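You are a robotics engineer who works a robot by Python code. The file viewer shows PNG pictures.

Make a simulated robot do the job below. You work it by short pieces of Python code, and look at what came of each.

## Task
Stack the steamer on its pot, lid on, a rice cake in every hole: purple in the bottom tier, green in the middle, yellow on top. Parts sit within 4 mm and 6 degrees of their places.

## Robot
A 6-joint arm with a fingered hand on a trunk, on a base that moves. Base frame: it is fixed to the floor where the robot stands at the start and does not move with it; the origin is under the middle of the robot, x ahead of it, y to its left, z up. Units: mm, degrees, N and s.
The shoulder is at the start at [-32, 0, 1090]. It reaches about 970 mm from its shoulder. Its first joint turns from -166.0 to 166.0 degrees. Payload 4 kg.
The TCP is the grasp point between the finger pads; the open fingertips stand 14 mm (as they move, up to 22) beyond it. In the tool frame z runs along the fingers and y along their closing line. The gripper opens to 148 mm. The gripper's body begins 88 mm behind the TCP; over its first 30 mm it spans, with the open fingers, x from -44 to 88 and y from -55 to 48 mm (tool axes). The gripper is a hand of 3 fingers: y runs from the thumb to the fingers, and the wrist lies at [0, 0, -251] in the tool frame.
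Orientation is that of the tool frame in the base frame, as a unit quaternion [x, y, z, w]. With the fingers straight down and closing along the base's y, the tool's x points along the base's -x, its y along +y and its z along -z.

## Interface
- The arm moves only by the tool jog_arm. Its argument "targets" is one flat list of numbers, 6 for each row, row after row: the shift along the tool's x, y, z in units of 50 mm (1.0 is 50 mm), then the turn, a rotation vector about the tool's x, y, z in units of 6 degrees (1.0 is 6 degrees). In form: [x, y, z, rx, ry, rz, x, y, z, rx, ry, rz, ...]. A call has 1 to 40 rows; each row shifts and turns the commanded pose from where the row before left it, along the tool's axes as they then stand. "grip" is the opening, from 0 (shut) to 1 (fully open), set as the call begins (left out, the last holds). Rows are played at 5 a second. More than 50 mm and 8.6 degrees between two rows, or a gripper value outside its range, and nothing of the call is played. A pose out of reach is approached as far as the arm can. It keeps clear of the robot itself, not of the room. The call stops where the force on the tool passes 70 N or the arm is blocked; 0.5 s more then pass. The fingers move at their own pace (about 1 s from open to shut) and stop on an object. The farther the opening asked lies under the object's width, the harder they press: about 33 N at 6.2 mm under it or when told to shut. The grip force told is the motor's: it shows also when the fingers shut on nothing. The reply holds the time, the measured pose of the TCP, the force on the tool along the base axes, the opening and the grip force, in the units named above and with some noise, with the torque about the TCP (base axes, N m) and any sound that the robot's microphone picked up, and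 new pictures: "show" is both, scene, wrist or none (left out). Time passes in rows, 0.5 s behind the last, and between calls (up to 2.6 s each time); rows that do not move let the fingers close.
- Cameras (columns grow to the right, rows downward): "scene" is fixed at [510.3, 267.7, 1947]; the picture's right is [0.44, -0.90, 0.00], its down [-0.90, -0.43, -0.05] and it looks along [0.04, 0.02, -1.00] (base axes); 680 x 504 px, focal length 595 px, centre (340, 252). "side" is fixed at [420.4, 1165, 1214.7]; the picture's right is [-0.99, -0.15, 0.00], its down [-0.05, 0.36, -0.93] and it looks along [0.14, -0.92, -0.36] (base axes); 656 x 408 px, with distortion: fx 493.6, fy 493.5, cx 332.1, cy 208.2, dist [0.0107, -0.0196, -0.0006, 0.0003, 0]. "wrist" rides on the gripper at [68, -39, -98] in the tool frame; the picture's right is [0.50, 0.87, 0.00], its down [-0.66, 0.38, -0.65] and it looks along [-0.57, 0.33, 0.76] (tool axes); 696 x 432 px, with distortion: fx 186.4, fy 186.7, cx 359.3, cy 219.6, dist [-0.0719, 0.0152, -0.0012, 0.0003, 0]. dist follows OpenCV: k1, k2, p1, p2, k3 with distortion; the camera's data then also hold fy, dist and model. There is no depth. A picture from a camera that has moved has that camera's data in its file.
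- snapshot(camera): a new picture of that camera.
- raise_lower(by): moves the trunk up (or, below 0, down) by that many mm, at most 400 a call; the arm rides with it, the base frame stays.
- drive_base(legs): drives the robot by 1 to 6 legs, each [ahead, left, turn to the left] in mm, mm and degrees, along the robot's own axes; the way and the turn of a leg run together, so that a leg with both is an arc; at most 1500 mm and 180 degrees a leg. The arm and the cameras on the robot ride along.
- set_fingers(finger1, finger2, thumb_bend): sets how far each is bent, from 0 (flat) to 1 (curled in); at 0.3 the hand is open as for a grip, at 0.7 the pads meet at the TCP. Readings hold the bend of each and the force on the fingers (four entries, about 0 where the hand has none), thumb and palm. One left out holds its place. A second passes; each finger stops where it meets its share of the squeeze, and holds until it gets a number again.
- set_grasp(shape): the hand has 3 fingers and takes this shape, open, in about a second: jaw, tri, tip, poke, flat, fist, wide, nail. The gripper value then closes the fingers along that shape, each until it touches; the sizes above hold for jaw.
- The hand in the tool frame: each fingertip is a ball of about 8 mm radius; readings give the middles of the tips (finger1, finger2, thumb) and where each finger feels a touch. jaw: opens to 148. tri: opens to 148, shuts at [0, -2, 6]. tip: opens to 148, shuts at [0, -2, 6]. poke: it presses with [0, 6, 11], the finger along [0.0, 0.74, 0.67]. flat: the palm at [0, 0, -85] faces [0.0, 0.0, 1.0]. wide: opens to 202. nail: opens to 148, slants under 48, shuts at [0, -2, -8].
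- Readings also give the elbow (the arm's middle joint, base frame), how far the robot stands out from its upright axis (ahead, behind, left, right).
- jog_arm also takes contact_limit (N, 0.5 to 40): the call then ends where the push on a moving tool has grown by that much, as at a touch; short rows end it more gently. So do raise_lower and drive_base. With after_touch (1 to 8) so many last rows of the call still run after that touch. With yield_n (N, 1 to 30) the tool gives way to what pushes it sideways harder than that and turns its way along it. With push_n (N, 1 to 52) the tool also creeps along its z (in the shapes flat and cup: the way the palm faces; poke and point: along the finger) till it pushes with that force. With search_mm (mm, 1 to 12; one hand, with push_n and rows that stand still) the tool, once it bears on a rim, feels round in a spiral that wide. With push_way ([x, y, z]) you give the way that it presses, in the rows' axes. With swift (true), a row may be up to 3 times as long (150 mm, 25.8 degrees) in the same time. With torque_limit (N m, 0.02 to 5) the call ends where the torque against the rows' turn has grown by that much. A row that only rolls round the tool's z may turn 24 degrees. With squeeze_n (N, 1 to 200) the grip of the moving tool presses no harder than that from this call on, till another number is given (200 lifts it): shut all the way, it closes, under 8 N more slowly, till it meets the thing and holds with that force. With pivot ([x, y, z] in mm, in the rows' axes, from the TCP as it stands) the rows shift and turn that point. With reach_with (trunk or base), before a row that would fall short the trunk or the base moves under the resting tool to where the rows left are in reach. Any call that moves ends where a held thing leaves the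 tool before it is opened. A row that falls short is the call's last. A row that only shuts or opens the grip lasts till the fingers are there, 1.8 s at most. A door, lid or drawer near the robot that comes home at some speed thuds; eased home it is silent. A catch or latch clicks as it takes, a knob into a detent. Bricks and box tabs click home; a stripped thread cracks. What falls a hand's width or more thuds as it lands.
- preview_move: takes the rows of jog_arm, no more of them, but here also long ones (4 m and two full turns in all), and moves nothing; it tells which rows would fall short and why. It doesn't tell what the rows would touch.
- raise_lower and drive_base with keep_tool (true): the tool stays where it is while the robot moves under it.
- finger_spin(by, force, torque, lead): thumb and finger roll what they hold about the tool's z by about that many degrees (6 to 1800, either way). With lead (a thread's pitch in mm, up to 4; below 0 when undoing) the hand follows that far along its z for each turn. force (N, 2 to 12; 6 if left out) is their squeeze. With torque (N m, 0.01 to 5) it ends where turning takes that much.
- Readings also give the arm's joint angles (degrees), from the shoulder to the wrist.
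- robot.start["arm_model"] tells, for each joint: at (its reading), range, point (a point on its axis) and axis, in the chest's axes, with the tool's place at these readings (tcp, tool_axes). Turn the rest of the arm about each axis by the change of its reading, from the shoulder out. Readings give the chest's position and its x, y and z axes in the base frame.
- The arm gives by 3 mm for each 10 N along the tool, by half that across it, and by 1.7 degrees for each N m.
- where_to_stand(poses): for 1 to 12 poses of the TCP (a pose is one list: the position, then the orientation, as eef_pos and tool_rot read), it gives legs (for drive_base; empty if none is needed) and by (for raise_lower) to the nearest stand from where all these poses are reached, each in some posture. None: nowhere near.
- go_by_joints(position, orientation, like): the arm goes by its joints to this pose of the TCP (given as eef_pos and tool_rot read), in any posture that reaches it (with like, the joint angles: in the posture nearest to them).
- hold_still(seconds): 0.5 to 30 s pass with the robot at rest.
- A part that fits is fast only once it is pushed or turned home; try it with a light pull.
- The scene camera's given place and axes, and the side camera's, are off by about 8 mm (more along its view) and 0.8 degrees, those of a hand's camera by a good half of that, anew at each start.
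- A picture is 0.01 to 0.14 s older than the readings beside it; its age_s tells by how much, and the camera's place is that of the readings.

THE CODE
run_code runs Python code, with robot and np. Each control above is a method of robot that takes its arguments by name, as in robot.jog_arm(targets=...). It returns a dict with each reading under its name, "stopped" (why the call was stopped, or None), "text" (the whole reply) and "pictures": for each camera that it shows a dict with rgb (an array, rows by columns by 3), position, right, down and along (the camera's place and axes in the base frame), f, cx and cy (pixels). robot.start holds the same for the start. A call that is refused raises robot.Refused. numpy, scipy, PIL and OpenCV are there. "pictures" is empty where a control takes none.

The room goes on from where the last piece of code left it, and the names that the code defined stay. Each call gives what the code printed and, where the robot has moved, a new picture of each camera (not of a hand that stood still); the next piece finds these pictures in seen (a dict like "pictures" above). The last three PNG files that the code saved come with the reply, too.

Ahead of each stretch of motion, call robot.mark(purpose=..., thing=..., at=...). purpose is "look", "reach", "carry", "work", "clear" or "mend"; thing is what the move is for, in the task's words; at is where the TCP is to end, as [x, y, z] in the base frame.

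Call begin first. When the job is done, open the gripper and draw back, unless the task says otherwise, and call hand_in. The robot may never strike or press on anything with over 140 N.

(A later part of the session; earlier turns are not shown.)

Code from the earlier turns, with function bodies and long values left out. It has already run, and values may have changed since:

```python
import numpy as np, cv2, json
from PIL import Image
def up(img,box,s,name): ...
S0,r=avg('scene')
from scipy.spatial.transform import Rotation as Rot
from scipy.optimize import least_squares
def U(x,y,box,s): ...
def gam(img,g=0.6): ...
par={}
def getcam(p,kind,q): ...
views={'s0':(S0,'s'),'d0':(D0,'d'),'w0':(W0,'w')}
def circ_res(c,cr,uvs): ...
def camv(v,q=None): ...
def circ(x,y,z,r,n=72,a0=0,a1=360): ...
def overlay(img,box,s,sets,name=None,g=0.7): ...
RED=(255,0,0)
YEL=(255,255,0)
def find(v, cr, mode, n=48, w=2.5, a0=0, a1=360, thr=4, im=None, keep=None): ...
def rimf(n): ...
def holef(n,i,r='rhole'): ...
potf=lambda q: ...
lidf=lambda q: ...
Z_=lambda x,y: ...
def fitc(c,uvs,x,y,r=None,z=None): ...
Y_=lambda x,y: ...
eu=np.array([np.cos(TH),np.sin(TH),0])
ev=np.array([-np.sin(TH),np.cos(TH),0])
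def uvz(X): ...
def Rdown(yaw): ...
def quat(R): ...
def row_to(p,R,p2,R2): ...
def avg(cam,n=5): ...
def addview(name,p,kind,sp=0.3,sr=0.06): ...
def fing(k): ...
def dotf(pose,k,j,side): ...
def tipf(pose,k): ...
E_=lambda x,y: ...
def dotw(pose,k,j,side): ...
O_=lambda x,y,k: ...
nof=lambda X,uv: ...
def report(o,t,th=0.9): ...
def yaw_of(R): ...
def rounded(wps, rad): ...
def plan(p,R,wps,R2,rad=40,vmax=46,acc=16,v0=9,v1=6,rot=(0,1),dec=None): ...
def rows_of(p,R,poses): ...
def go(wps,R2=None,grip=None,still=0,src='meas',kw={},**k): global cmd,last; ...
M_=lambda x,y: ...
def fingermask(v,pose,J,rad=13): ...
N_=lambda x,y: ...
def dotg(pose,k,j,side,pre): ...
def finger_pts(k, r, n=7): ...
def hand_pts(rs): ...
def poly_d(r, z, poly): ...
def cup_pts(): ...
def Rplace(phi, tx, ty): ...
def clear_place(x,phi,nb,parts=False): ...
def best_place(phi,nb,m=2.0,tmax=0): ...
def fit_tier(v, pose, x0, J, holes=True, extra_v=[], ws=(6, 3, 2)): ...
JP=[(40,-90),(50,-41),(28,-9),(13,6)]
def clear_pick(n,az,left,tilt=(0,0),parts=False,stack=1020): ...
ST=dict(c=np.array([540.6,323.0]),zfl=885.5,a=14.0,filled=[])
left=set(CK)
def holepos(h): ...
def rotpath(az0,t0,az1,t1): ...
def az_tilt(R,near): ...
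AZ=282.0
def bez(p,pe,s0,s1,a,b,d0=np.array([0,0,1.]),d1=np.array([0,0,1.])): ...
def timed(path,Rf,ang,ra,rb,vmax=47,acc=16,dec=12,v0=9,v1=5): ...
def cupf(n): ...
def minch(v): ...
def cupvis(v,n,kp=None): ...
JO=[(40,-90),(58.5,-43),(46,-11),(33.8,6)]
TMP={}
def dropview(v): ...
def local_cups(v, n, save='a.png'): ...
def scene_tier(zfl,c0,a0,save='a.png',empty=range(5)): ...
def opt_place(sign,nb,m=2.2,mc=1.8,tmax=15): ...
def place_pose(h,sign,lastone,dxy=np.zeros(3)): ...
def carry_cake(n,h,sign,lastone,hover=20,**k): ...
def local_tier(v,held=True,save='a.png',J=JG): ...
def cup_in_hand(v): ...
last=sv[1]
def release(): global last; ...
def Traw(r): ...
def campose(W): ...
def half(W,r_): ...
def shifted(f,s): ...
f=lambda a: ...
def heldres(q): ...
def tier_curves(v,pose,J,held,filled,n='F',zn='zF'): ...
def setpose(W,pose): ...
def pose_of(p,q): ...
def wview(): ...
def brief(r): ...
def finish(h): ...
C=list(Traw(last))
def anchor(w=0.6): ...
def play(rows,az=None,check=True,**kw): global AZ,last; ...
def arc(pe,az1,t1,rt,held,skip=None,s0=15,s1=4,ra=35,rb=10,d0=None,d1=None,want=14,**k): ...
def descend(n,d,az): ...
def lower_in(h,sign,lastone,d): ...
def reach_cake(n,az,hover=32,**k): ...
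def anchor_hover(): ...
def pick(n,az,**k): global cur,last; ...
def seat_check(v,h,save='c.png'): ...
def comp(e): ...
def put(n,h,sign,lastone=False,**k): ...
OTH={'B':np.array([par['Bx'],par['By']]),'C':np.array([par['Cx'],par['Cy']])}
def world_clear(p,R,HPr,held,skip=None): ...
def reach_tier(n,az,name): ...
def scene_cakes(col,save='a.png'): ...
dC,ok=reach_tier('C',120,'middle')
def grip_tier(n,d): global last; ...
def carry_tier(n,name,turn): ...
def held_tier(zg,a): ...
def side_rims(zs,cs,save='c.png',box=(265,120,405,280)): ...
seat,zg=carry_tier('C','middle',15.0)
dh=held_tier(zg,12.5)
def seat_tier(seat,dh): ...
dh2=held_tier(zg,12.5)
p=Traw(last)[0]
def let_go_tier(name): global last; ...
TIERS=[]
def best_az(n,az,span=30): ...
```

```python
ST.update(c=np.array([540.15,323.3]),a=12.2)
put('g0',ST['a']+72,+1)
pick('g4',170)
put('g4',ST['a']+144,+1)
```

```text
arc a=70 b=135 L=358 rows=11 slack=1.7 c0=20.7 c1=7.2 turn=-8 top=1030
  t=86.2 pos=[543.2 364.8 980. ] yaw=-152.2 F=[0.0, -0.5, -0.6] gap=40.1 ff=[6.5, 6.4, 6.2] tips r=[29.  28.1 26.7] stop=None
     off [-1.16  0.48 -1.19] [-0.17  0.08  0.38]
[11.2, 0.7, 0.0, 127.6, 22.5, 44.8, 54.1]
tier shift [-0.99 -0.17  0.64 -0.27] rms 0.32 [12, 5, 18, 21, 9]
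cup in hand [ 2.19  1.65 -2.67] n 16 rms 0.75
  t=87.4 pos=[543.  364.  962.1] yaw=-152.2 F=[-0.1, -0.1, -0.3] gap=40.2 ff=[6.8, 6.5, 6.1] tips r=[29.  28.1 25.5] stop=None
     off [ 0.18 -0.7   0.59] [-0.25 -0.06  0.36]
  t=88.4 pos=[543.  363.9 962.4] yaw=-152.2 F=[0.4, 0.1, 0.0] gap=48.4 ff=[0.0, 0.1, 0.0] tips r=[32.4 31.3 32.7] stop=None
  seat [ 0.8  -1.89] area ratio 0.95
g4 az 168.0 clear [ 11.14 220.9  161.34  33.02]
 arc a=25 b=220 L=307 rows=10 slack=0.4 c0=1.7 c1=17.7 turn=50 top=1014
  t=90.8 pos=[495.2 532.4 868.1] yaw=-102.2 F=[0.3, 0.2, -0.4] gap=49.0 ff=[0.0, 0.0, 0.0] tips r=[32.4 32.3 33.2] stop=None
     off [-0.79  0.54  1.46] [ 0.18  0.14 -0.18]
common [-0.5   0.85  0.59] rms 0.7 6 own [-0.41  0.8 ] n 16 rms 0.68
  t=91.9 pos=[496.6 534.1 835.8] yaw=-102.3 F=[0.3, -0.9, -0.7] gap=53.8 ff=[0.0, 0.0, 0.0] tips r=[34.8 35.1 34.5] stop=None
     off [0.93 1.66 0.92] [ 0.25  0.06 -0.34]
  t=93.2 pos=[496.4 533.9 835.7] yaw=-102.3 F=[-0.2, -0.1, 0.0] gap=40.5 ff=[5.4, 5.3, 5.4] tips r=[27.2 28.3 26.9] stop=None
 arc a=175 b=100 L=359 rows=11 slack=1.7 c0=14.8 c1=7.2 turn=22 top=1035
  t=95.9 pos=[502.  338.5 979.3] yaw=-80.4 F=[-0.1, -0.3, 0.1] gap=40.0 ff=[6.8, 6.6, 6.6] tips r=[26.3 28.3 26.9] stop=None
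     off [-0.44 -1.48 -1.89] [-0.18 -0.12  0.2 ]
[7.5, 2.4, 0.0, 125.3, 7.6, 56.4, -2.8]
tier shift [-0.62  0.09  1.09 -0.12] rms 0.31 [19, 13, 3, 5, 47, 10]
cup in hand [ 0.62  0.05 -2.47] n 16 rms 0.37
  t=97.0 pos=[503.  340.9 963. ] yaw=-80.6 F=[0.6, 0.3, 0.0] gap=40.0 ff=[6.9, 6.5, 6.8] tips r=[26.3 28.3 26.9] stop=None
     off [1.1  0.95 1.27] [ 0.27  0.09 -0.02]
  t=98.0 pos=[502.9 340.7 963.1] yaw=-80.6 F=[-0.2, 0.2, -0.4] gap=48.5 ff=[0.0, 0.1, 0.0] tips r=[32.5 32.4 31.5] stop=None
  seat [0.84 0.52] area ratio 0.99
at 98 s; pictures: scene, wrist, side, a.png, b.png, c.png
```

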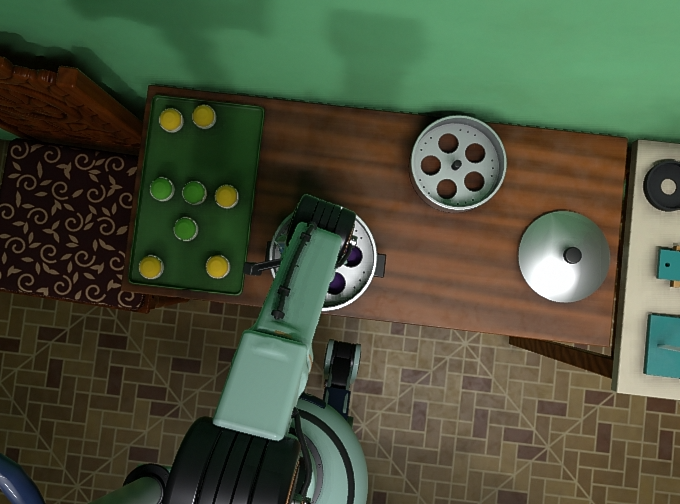

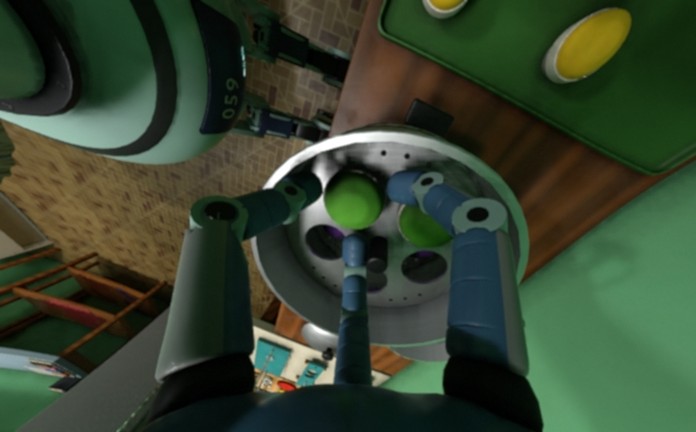

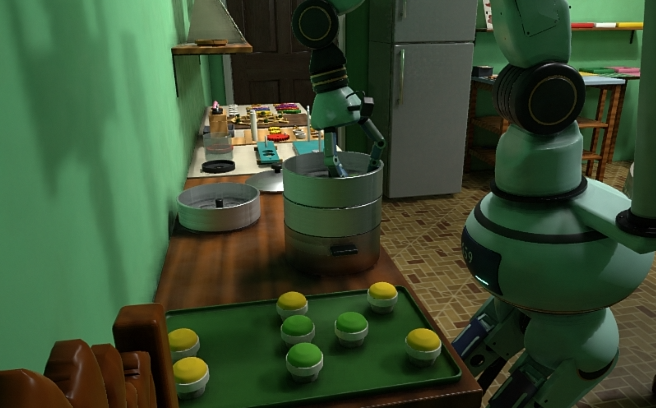

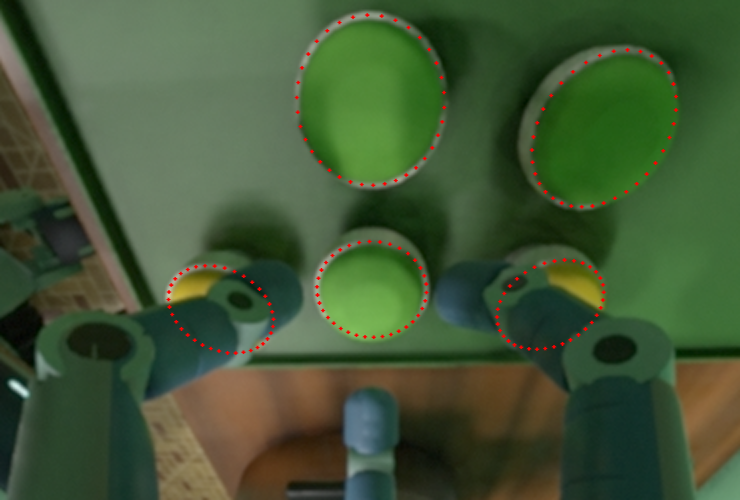

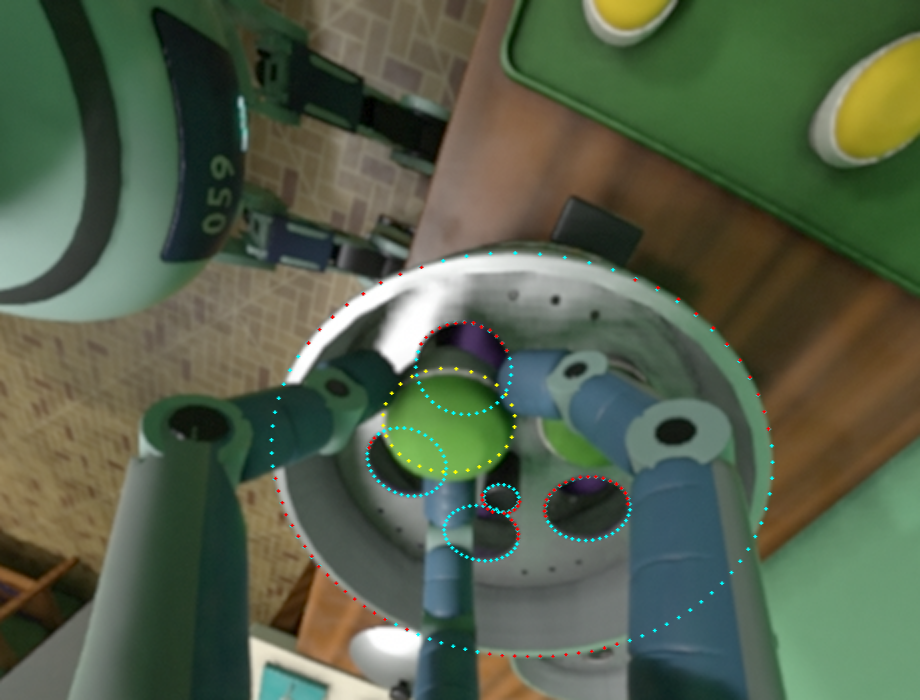

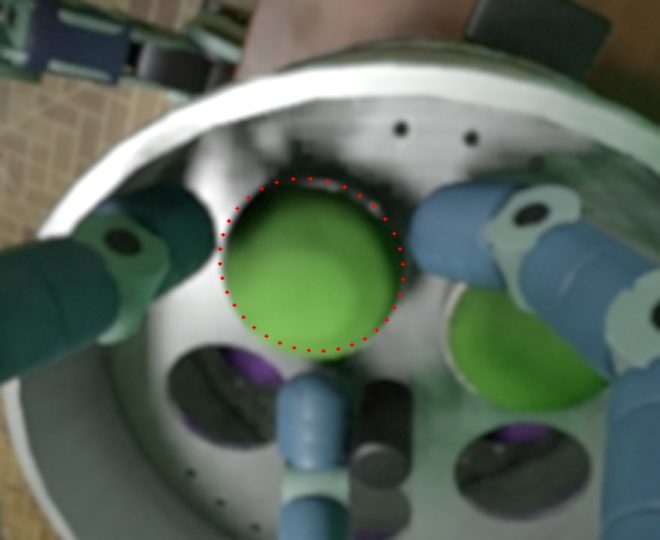

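```python
pick('g1',232)
put('g1',ST['a']+216,+1)
print([(a,round(clear_pick('g3',a,left)),round(clear_pick('g2',a,left))) for a in range(270,370,10)])
pick('g3',310)
put('g3',ST['a']+288,+1)
```

```text
g1 az 232.0 clear [ 20.92 147.52  60.34 176.13]
 arc a=135 b=25 L=417 rows=12 slack=-0.6 c0=2.8 c1=17.7 turn=42 top=1021
  t=100.9 pos=[523.2 666.8 866. ] yaw=-38.1 F=[0.9, -0.8, 0.5] gap=49.4 ff=[0.1, 0.1, 0.0] tips r=[32.5 32.8 32.3] stop=None
     off [-2.04 -0.52 -0.64] [-0.29 -0.14 -0.07]
common [-0.65  0.93 -0.24] rms 0.44 3 own [-0.89  0.85] n 14 rms 0.3
  t=102.0 pos=[523.9 668.6 833.4] yaw=-38.1 F=[-0.8, 0.3, 0.2] gap=53.9 ff=[0.0, 0.0, 0.1] tips r=[34.6 34.2 34.8] stop=None
     off [-0.8   0.66 -1.15] [-0.15 -0.07 -0.07]
  t=103.3 pos=[523.8 668.4 833.4] yaw=-38.1 F=[-0.3, 0.1, -0.1] gap=40.3 ff=[6.8, 6.9, 6.6] tips r=[26.7 28.1 27.2] stop=None
 arc a=135 b=100 L=494 rows=14 slack=0.8 c0=19.5 c1=7.2 turn=30 top=1027
  t=106.5 pos=[514.9 292.  981.7] yaw=-8.2 F=[-0.1, 0.3, -0.1] gap=40.8 ff=[6.6, 7.2, 6.3] tips r=[26.6 28.1 27.2] stop=None
     off [ 2.27 -0.59  0.51] [-0.1  -0.08  0.43]
[4.0, 0.3, 0.0, 127.7, -12.0, 53.2, -58.4]
tier shift [-0.52  0.71 -1.4   1.01] rms 0.46 [3, 13, 44, 4]
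cup in hand [-0.95  0.65 -1.94] n 18 rms 0.27
  t=107.9 pos=[512.1 291.6 961.5] yaw=-8.3 F=[-0.8, -1.0, 1.3] gap=40.9 ff=[7.3, 6.9, 7.0] tips r=[26.6 28.5 27.2] stop=None
     off [-0.18 -1.45  1.01] [0.02 0.01 0.29]
  t=108.9 pos=[512.6 291.8 961.2] yaw=-8.3 F=[0.2, 0.3, -0.3] gap=49.3 ff=[0.1, 0.1, 0.0] tips r=[31.8 32.9 31.2] stop=None
  seat [ 1.2  -0.06] area ratio 0.96
[(270, 2, 1), (280, 8, -3), (290, 15, -4), (300, 22, -3), (310, 28, -2), (320, 27, -1), (330, 21, 2), (340, 15, 8), (350, 10, 15), (360, 6, 17)]
g3 az 310.0 clear [ 28.47 224.73 131.73  74.99]
 arc a=100 b=135 L=415 rows=12 slack=0.6 c0=1.9 c1=17.7 turn=48 top=1023
  t=111.7 pos=[476.7 591.7 866.2] yaw=40.0 F=[0.2, -0.2, -0.1] gap=50.3 ff=[0.1, 0.0, 0.1] tips r=[31.8 32.9 32.5] stop=None
     off [ 0.17  0.42 -0.44] [-0.03 -0.25 -0.01]
common [-0.83  1.09 -0.63] rms 0.34 4 own [-0.9   0.92] n 14 rms 0.24
  t=112.8 pos=[476.3 591.2 835.1] yaw=39.9 F=[0.0, 0.1, 0.3] gap=55.5 ff=[0.0, 0.1, 0.0] tips r=[35.1 34.5 35.2] stop=None
     off [ 0.37 -0.78  0.71] [ 0.15 -0.07 -0.12]
  t=114.3 pos=[476.2 591.2 835.1] yaw=39.9 F=[-0.3, -0.2, -0.5] gap=41.7 ff=[6.7, 6.6, 6.4] tips r=[27.  27.9 28.3] stop=None
 arc a=175 b=100 L=458 rows=13 slack=3.3 c0=27.1 c1=7.2 turn=24 top=1035
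  t=117.4 pos=[560.9 287.7 979.9] yaw=63.4 F=[-0.1, 0.9, -0.1] gap=41.7 ff=[5.9, 6.3, 6.5] tips r=[27.  27.9 28.3] stop=None
     off [ 0.04  0.06 -1.29] [0.13 0.31 0.01]
[5.4, -2.7, 0.0, 132.1, -19.3, 36.4, -124.4]
tier shift [-0.46 -0.78  1.45  0.19] rms 0.18 [13, 46]
cup in hand [ 0.06 -0.86 -0.29] n 16 rms 0.17
  t=118.6 pos=[561.1 287.3 962.3] yaw=63.3 F=[-1.4, 0.2, -0.1] gap=41.7 ff=[6.0, 6.4, 6.5] tips r=[27.  27.9 28.3] stop=None
     off [0.85 0.23 0.39] [-0.12  0.27 -0.11]
  t=119.5 pos=[560.9 287.4 962.6] yaw=63.4 F=[-0.5, 0.1, 1.0] gap=48.2 ff=[0.1, 0.0, 0.1] tips r=[31.2 31.3 32.1] stop=None
  seat [0.55 0.27] area ratio 0.95
at 119 s; pictures: scene, wrist, side, a.png, b.png, c.png
```

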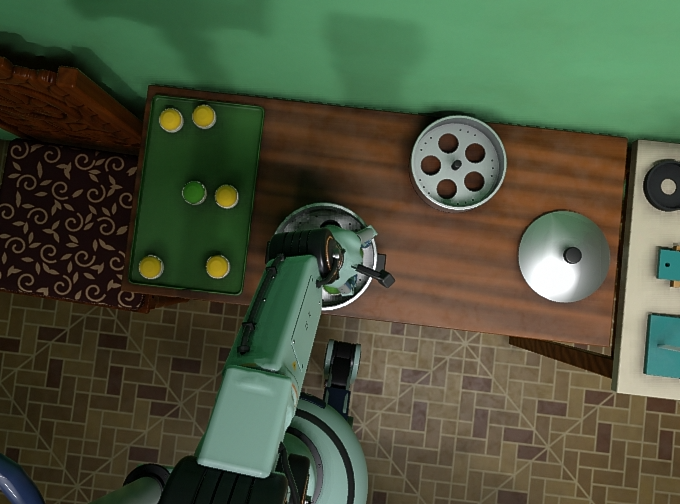

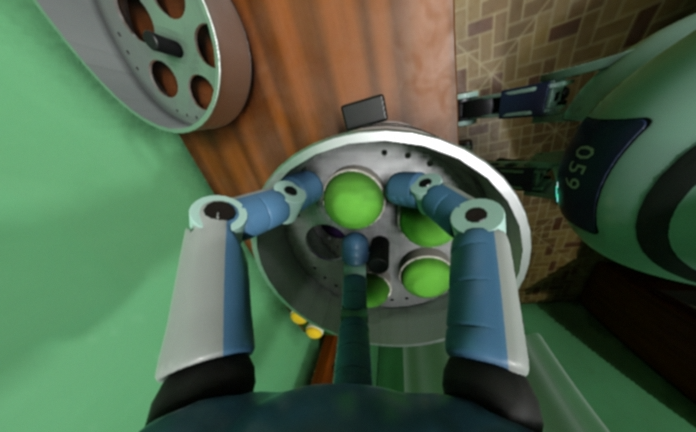

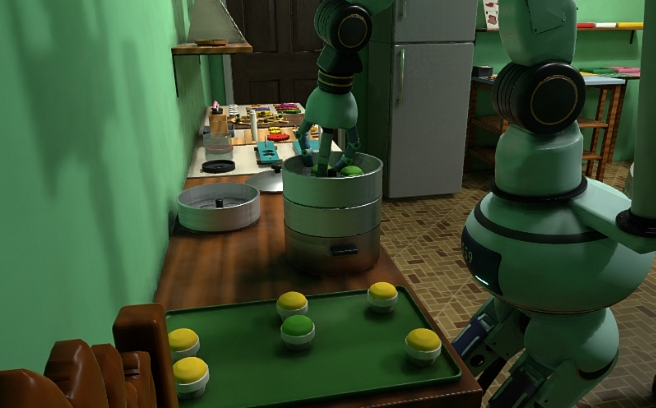

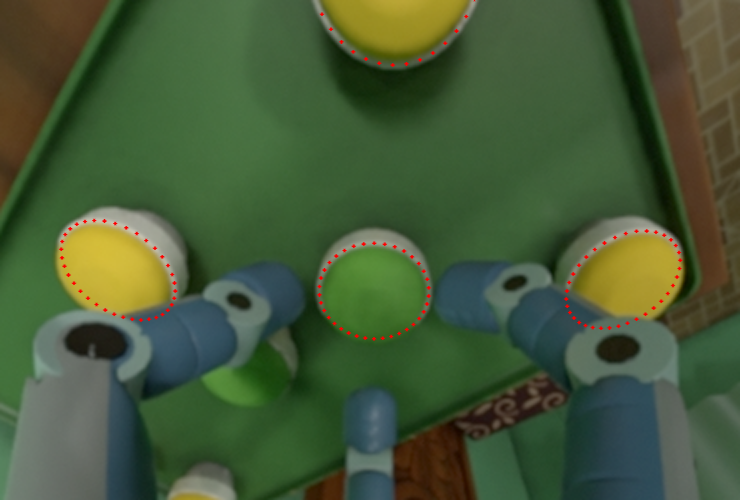

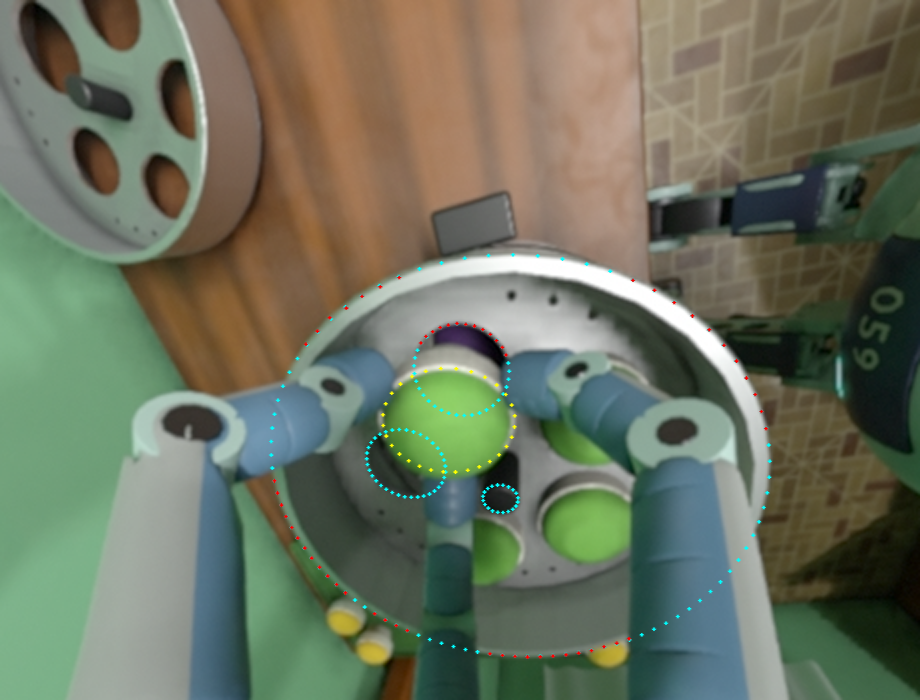

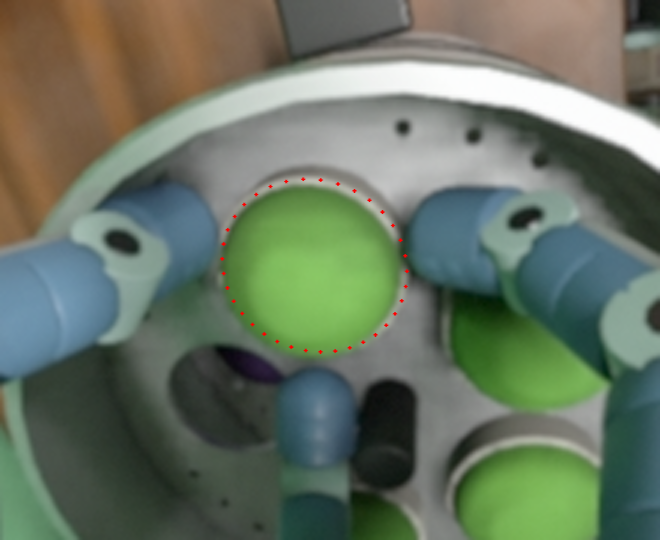

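```python
pick('g2',348)
put('g2',ST['a']+360,-1,True)
dB,ok=reach_tier('B',345,'top'); print(ok)
scene_cakes('g')
up(gam(avg('side',3)['rgbf']),(270,135,400,280),7,'c.png')
```

```text
g2 az 348.0 clear [ 23.08 149.31 104.92  69.65]
 arc a=135 b=70 L=426 rows=12 slack=0.1 c0=2.4 c1=17.7 turn=14 top=1026
  t=122.2 pos=[546.4 607.9 866.6] yaw=78.2 F=[0.6, 0.5, 0.6] gap=50.2 ff=[0.0, 0.0, 0.0] tips r=[32.6 33.1 33. ] stop=None
     off [ 0.11 -0.25 -0.04] [ 0.07 -0.09  0.23]
common [ 0.33 -0.17 -0.76] rms 0.24 2 own [ 0.28 -0.29] n 15 rms 0.28
  t=123.3 pos=[545.7 609.3 834.3] yaw=78.2 F=[-0.4, -0.6, -0.3] gap=54.0 ff=[0.1, 0.0, 0.0] tips r=[34.6 34.6 34.4] stop=None
     off [-0.8   1.31 -0.04] [ 0.07 -0.09  0.23]
  t=124.5 pos=[545.7 609.4 834.4] yaw=78.2 F=[-0.8, 0.0, -0.5] gap=41.4 ff=[6.9, 6.2, 6.1] tips r=[26.4 27.5 28.2] stop=None
 arc a=70 b=135 L=406 rows=12 slack=1.6 c0=19.1 c1=10.6 turn=-7 top=1032
  t=127.4 pos=[580.  333.7 985.6] yaw=70.8 F=[-0.3, -0.2, -0.6] gap=41.7 ff=[7.0, 6.1, 6.9] tips r=[25.5 27.  28.2] stop=None
     off [-0.69 -0.7   0.36] [ 0.04 -0.15  0.15]
[1.7, -1.3, 0.0, 128.5, -14.3, 35.5, -131.7]
tier shift [-0.18  0.15  0.34 -0.21] rms 0.14 [13, 67]
cup in hand [ 0.26 -0.62  0.15] n 15 rms 0.15
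  t=128.7 pos=[581.2 335.4 967.1] yaw=70.8 F=[0.2, 0.1, -0.2] gap=41.7 ff=[6.8, 6.0, 6.8] tips r=[25.5 27.  28.2] stop=None
     off [0.79 0.93 1.69] [ 0.04 -0.15  0.15]
  t=129.9 pos=[580.9 335.2 967.4] yaw=70.8 F=[0.8, 0.1, 0.3] gap=49.2 ff=[0.1, 0.0, 0.1] tips r=[31.8 32.1 31.7] stop=None
  seat [0.72 0.16] area ratio 0.95
 arc a=100 b=45 L=365 rows=11 slack=0.9 c0=2.1 c1=29.4 turn=4 top=1016
  t=132.7 pos=[814.8 179.7 877.7] yaw=74.3 F=[-0.6, -0.5, -0.1] gap=49.8 ff=[0.0, 0.1, 0.0] tips r=[31.8 32.1 32.8] stop=None
     off [ 1.29  1.   -2.3 ] [-0.64  0.08 -0.69]
tier shift [ 1.17  0.51 -1.84  0.15] rms 0.29 [7, 15, 15, 19, 18, 69, 12]
True
rim [540.48 323.58  86.62] 50
 hole 12 offset [-2.77 -3.14] area 261.5
 hole 84 offset [-2.59 -3.42] area 321.75
 hole 300 offset [0.16 3.18] area 254.5
 hole 156 offset [ 0.53 -2.75] area 284.1875
at 133 s; pictures: scene, wrist, side, b.png, a.png, c.png
```

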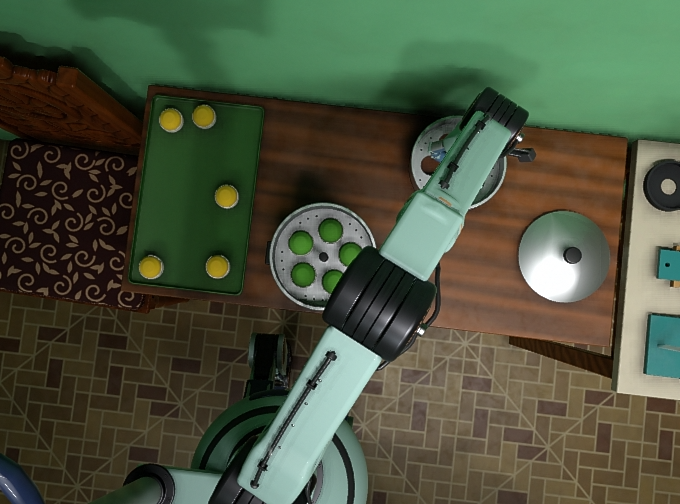

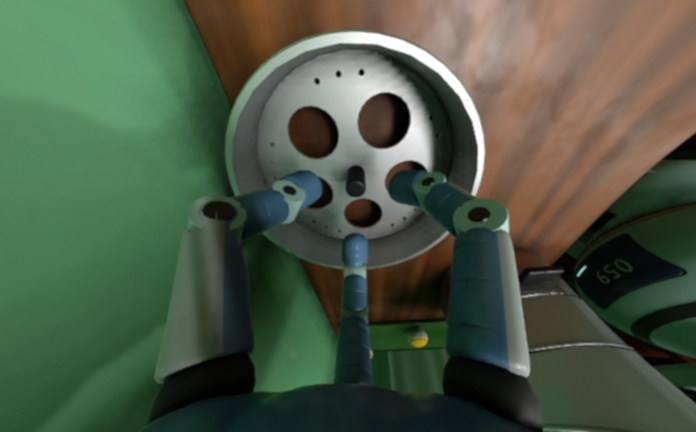

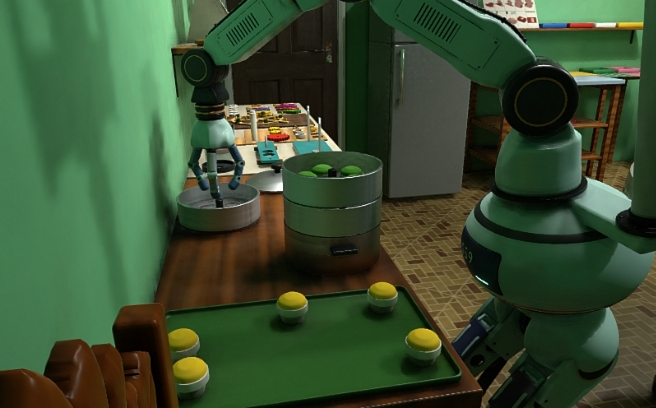

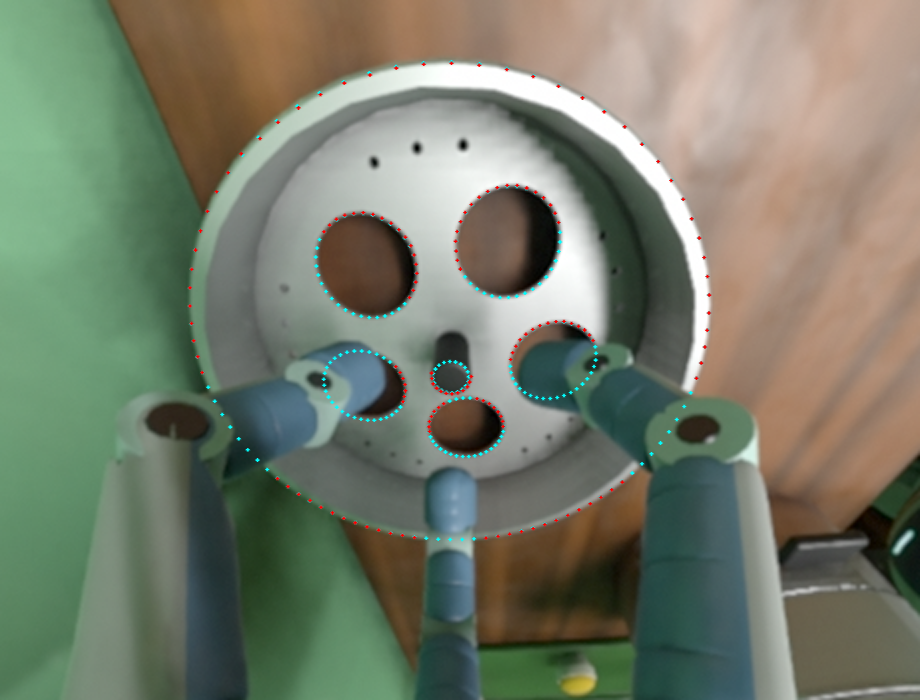

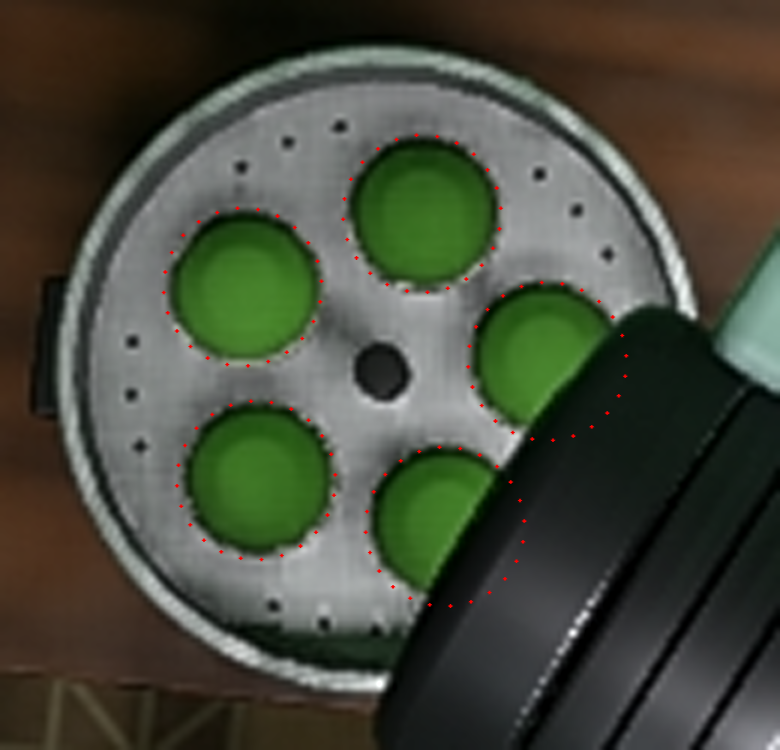

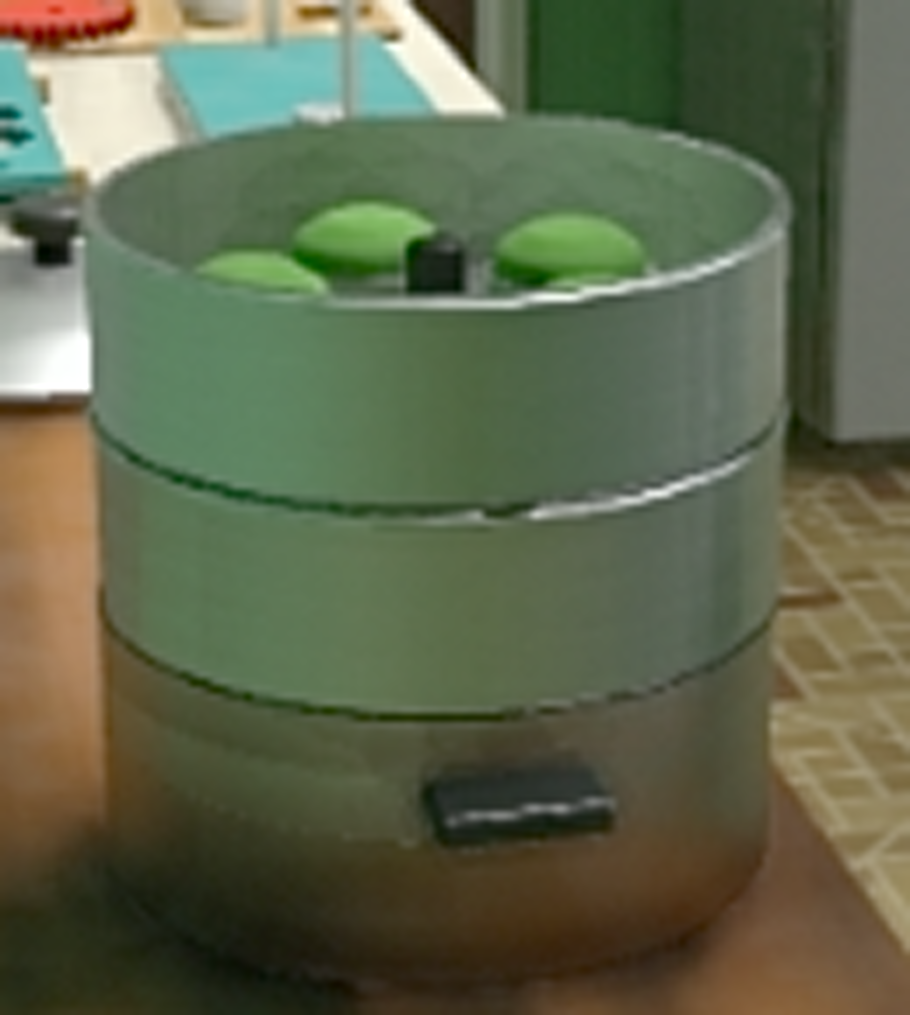

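```python
def carry_tier(n,name,turn,r1=62):
    p,R=C; zg=Traw(last)[0][2]; zrim=ST['zfl']+38.7; seat=zg+(zrim+12.3-820.4); OTH.pop(n)
    R2=Rot.from_euler('z',turn,degrees=True).as_matrix()@R; top=seat+8+28
    poses=plan(p,R,[np.r_[p[:2],top],np.r_[ST['c'],top],np.r_[ST['c'],seat+17]],R2,rad=[r1,16],acc=10,dec=7,v0=7,v1=4,vmax=40,rot=(70,-18))
    P=np.array([p]+[q[0] for q in poses]); P=np.vstack([np.linspace(a,b,6) for a,b in zip(P[:-1],P[1:])])
    gap=np.linalg.norm(P[:,:2]-ST['c'],axis=1)-178; dz=P[:,2]-(zg-800)-zrim; cl=np.hypot(np.maximum(gap,0),np.maximum(dz,0))[gap>-150].min(); print('least clearance on the way',cl); assert cl>15
    robot.mark(purpose='carry',thing=name+' tier of the steamer',at=[*map(float,ST['c']),float(seat)])
    play(rows_of(p,R,poses)+[0.0]*6); assert not last['stopped']; anchor_hover(); return seat,zg
ST['c']=np.array([540.0,323.4])
grip_tier('B',dB)
seat,zg=carry_tier('B','top',-29.0,r1=140)
dh=held_tier(zg,12.3); p=Traw(last)[0]
side_rims([(ST['zfl']+38.7,87),(p[2]-(zg-820.4)+38.7,87)],[ST['c'],p[:2]+dh[:2]],box=(265,100,405,260)); print(seat)
```

```text
t=134.0 pos=[813.7 178.2 843. ] yaw=74.3 F=[-0.2, -0.5, -0.7] gap=33.0 ff=[0.0, 0.1, 0.0] tips r=[23.7 25.2 25.2] stop=None
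     off [-0.63 -0.85  2.6 ] [-0.64  0.08 -0.69]
  t=135.5 pos=[814.5 178.2 840.6] yaw=74.3 F=[0.6, -0.5, -0.5] gap=9.9 ff=[16.5, 16.1, 16.9] tips r=[12.7 12.3 11.3] stop=None
least clearance on the way 27.44472998422277
  t=139.1 pos=[ 537.6  320.6 1027. ] yaw=46.2 F=[-0.5, -0.3, -2.6] gap=10.0 ff=[22.4, 22.7, 23.6] tips r=[12.7 12.5 12.6] stop=None
     off [-2.4  -2.8   0.59] [ 0.52 -0.14  0.57]
tier shift [-0.67  0.4  -1.28 -0.69] rms 0.34 [7, 9, 17, 19, 53]
1009.4119461445626
at 139 s; pictures: scene, wrist, side, b.png, c.png
```

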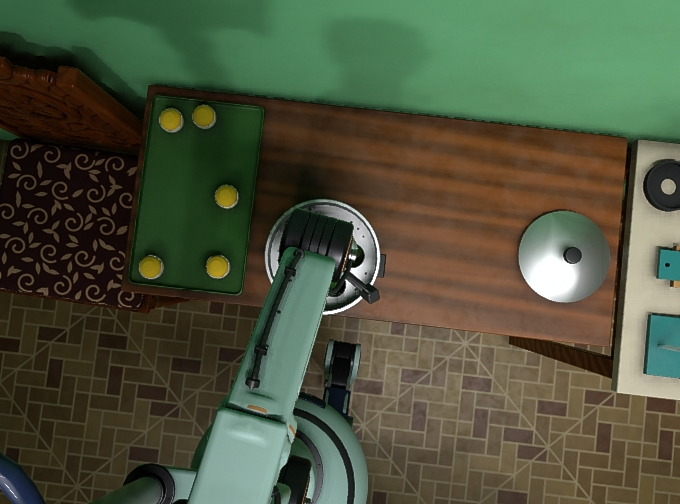

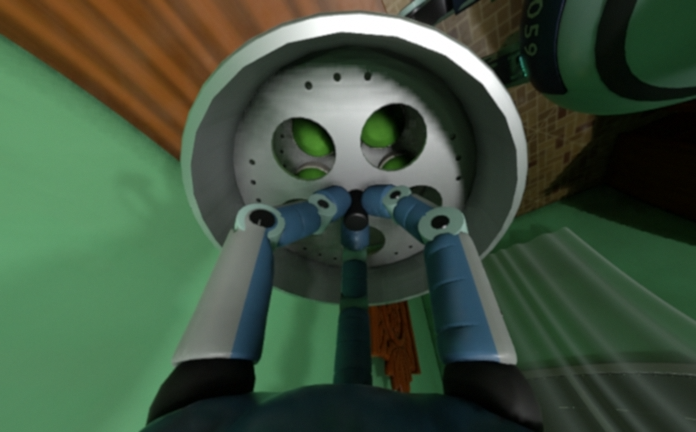

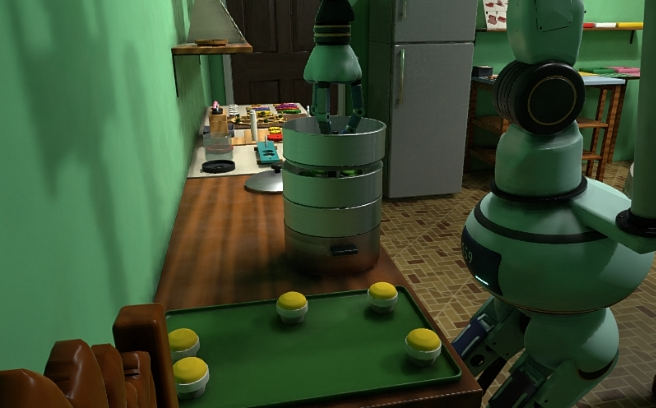

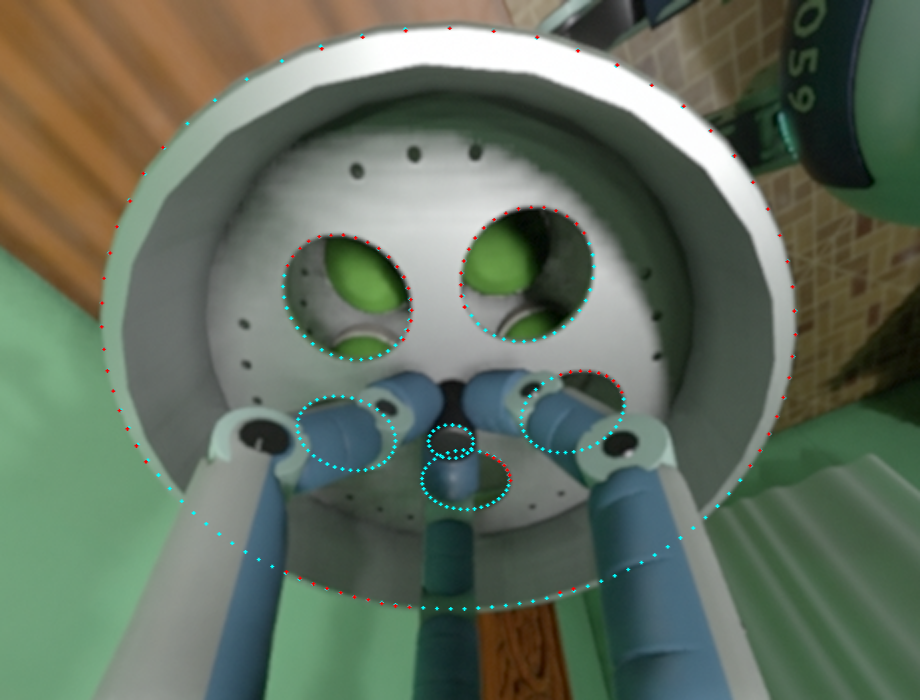

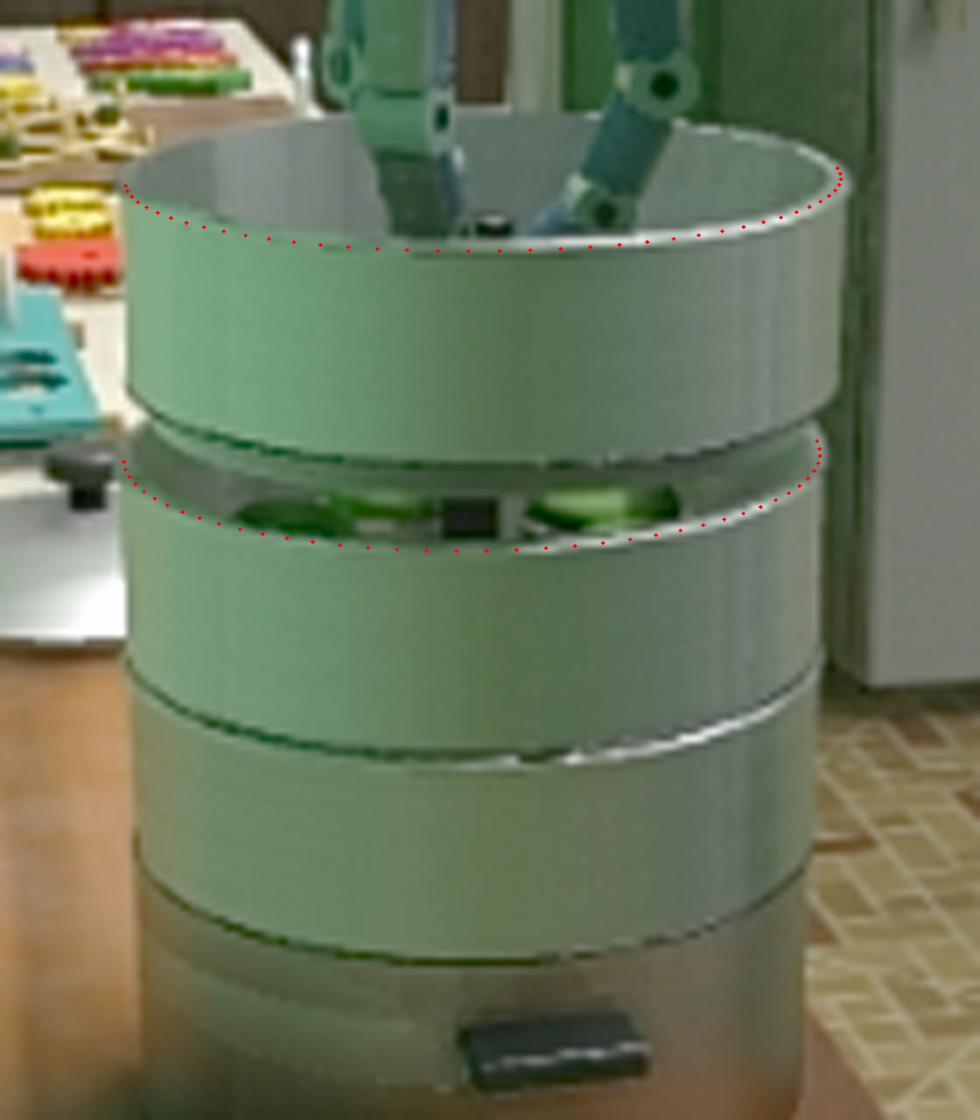

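```python
views['st']=(avg('scene',4),'s'); c=camv('st'); zr=p[2]-(zg-820.4)+38.7+dh[2]
u=find('st',(*(p[:2]+dh[:2]),zr,86.9),'ridge',n=72,w=2,thr=3,keep=lambda X,uv:(uv[:,1]<285)|(uv[:,0]>335)); s=least_squares(lambda y:circ_res(c,(y[0],y[1],zr,y[2]),u),[*p[:2],87],loss='soft_l1',f_scale=0.2); dropview('st')
print(s.x,len(u),p[:2]+dh[:2])
assert np.linalg.norm(s.x[:2]-p[:2]-dh[:2])<1.6
anchor(0.5)
seat_tier(seat,dh)
dh2=held_tier(zg,12.3); p=Traw(last)[0]; print(p[:2]+dh2[:2]-ST['c'])
side_rims([(ST['zfl']+38.7,89),(ST['zfl']+38.7+51,87)],[ST['c'],ST['c']],box=(265,100,405,260))
```

```text
[537.49 321.01  86.65] 57 [536.93 321.  ]
  t=140.8 pos=[ 541.6  322.  1012.5] yaw=46.2 F=[0.5, 0.4, -0.8] gap=10.3 ff=[23.3, 23.3, 24.8] tips r=[12.7 12.5 12.6] stop=stopped in row 6: the force on the tool changed by as much as was asked; the commanded pose now lies on the row's line, as far along as the tool got
seat expected 1009.4119461445626 reached 1012.5
tier shift [-0.77  0.45 -0.86 -0.73] rms 0.35 [7, 9, 17, 19, 48]
[ 0.83 -0.95]
at 141 s; pictures: scene, wrist, side, b.png, c.png
```

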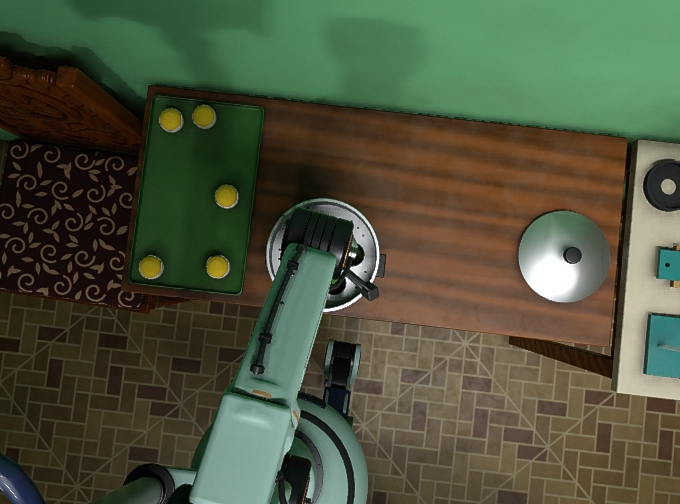

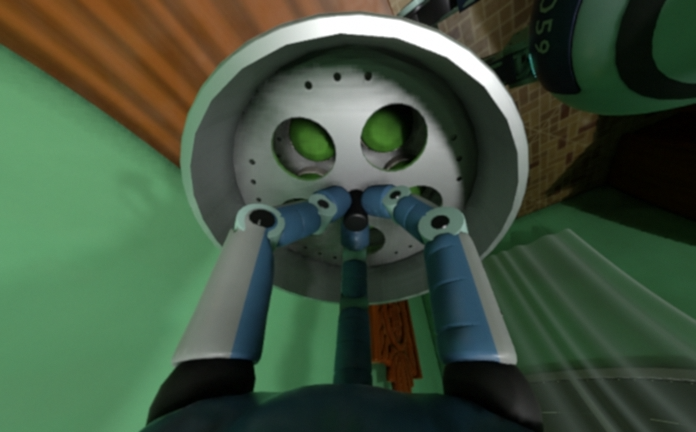

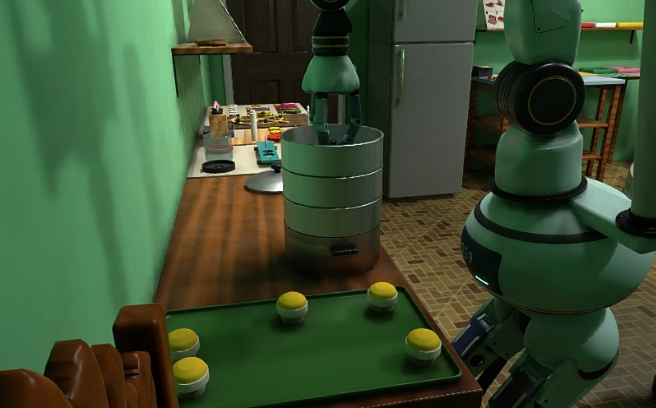

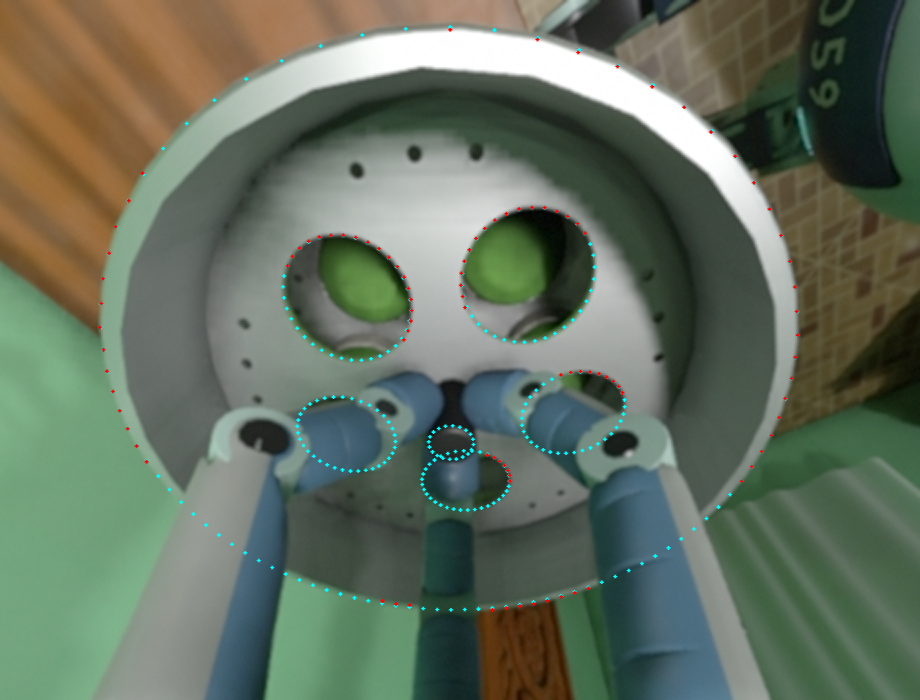

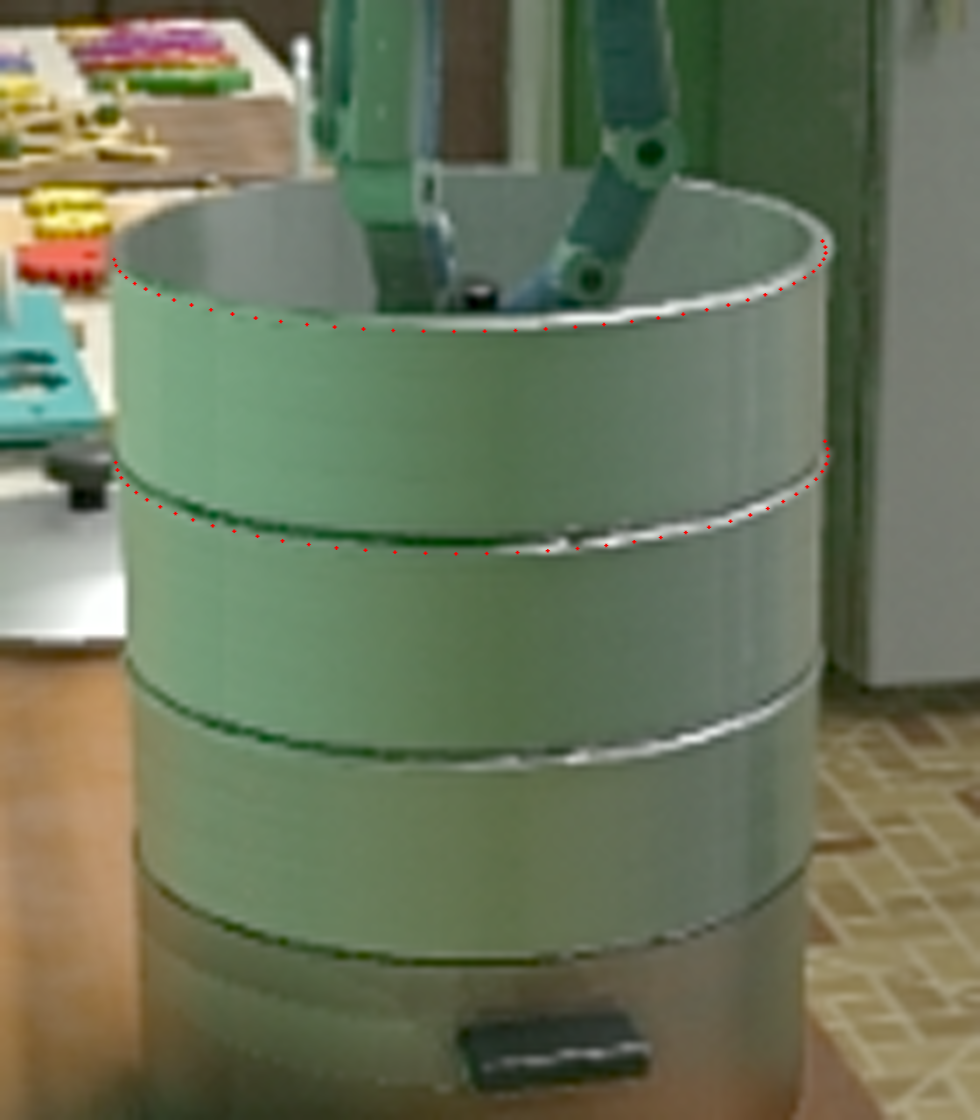

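```python
ST['zfl']+=1.2
let_go_tier('top'); print(ST)
s_=camv('s0')
print('wall foot',uvz(s_.atz(U(12,440,(0,30),4),0)))
a=cv2.resize(gam(S0['rgbf'][120:170,0:50],0.5),None,fx=10,fy=10,interpolation=cv2.INTER_CUBIC)
sets=[]
for uu,col in[(925.5,RED),(945,YEL)]:
    sets.append((s_.proj(np.array([uu*eu+vv*ev for vv in range(800,1400,12)])),col))
a=overlay(S0['rgbf'],(0,120,50,170),10,sets,None,0.5)
sets=[]
for uu,col in[(925.5,RED),(945,YEL)]:
    sets.append((s_.proj(np.array([uu*eu+vv*ev+[0,0,800] for vv in range(-600,-300,6)])),col))
b=overlay(S0['rgbf'],(600,115,650,165),10,sets,None,0.5)
Image.fromarray(np.hstack([a,b])).save('a.png')
ks=list(TMP); print(len(ks))
c=camv('w0'); sets=[]
def wallpic(W,name):
    c=getcam(W,'w',par); sets=[]
    for uu,col in[(925.5,RED),(945,YEL)]:
        X=np.array([uu*eu+vv*ev for vv in range(520,1300,20)]); X=X[((X-c.pos)@c.R.T)[:,2]>0.4*np.linalg.norm(X-c.pos,axis=1)]; sets.append((c.proj(X),col))
    overlay(W['rgbf'],(330,0,696,200),4,sets,name,0.5)
W=min([TMP[k][0] for k in ks],key=lambda W:np.linalg.norm(campose(W)[0]-[583,698,867])); wallpic(W,'c.png')
```

```text
t=142.0 pos=[ 541.6  322.  1012.4] yaw=46.2 F=[-0.8, -0.9, -0.1] gap=50.6 ff=[0.0, 0.0, 0.1] tips r=[32.2 31.5 33.3] stop=None
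tier shift [ 0.66 -0.9   1.   -0.53] rms 0.49 [7, 10, 3, 18, 18, 47, 5]
{'c': array([540.66, 322.5 ]), 'zfl': np.float64(990.9094743394193), 'a': np.float64(11.666785564500497), 'filled': []}
wall foot [ 935.4  1273.93    0.  ]
42
at 142 s; pictures: scene, wrist, side, b.png, a.png, c.png
```

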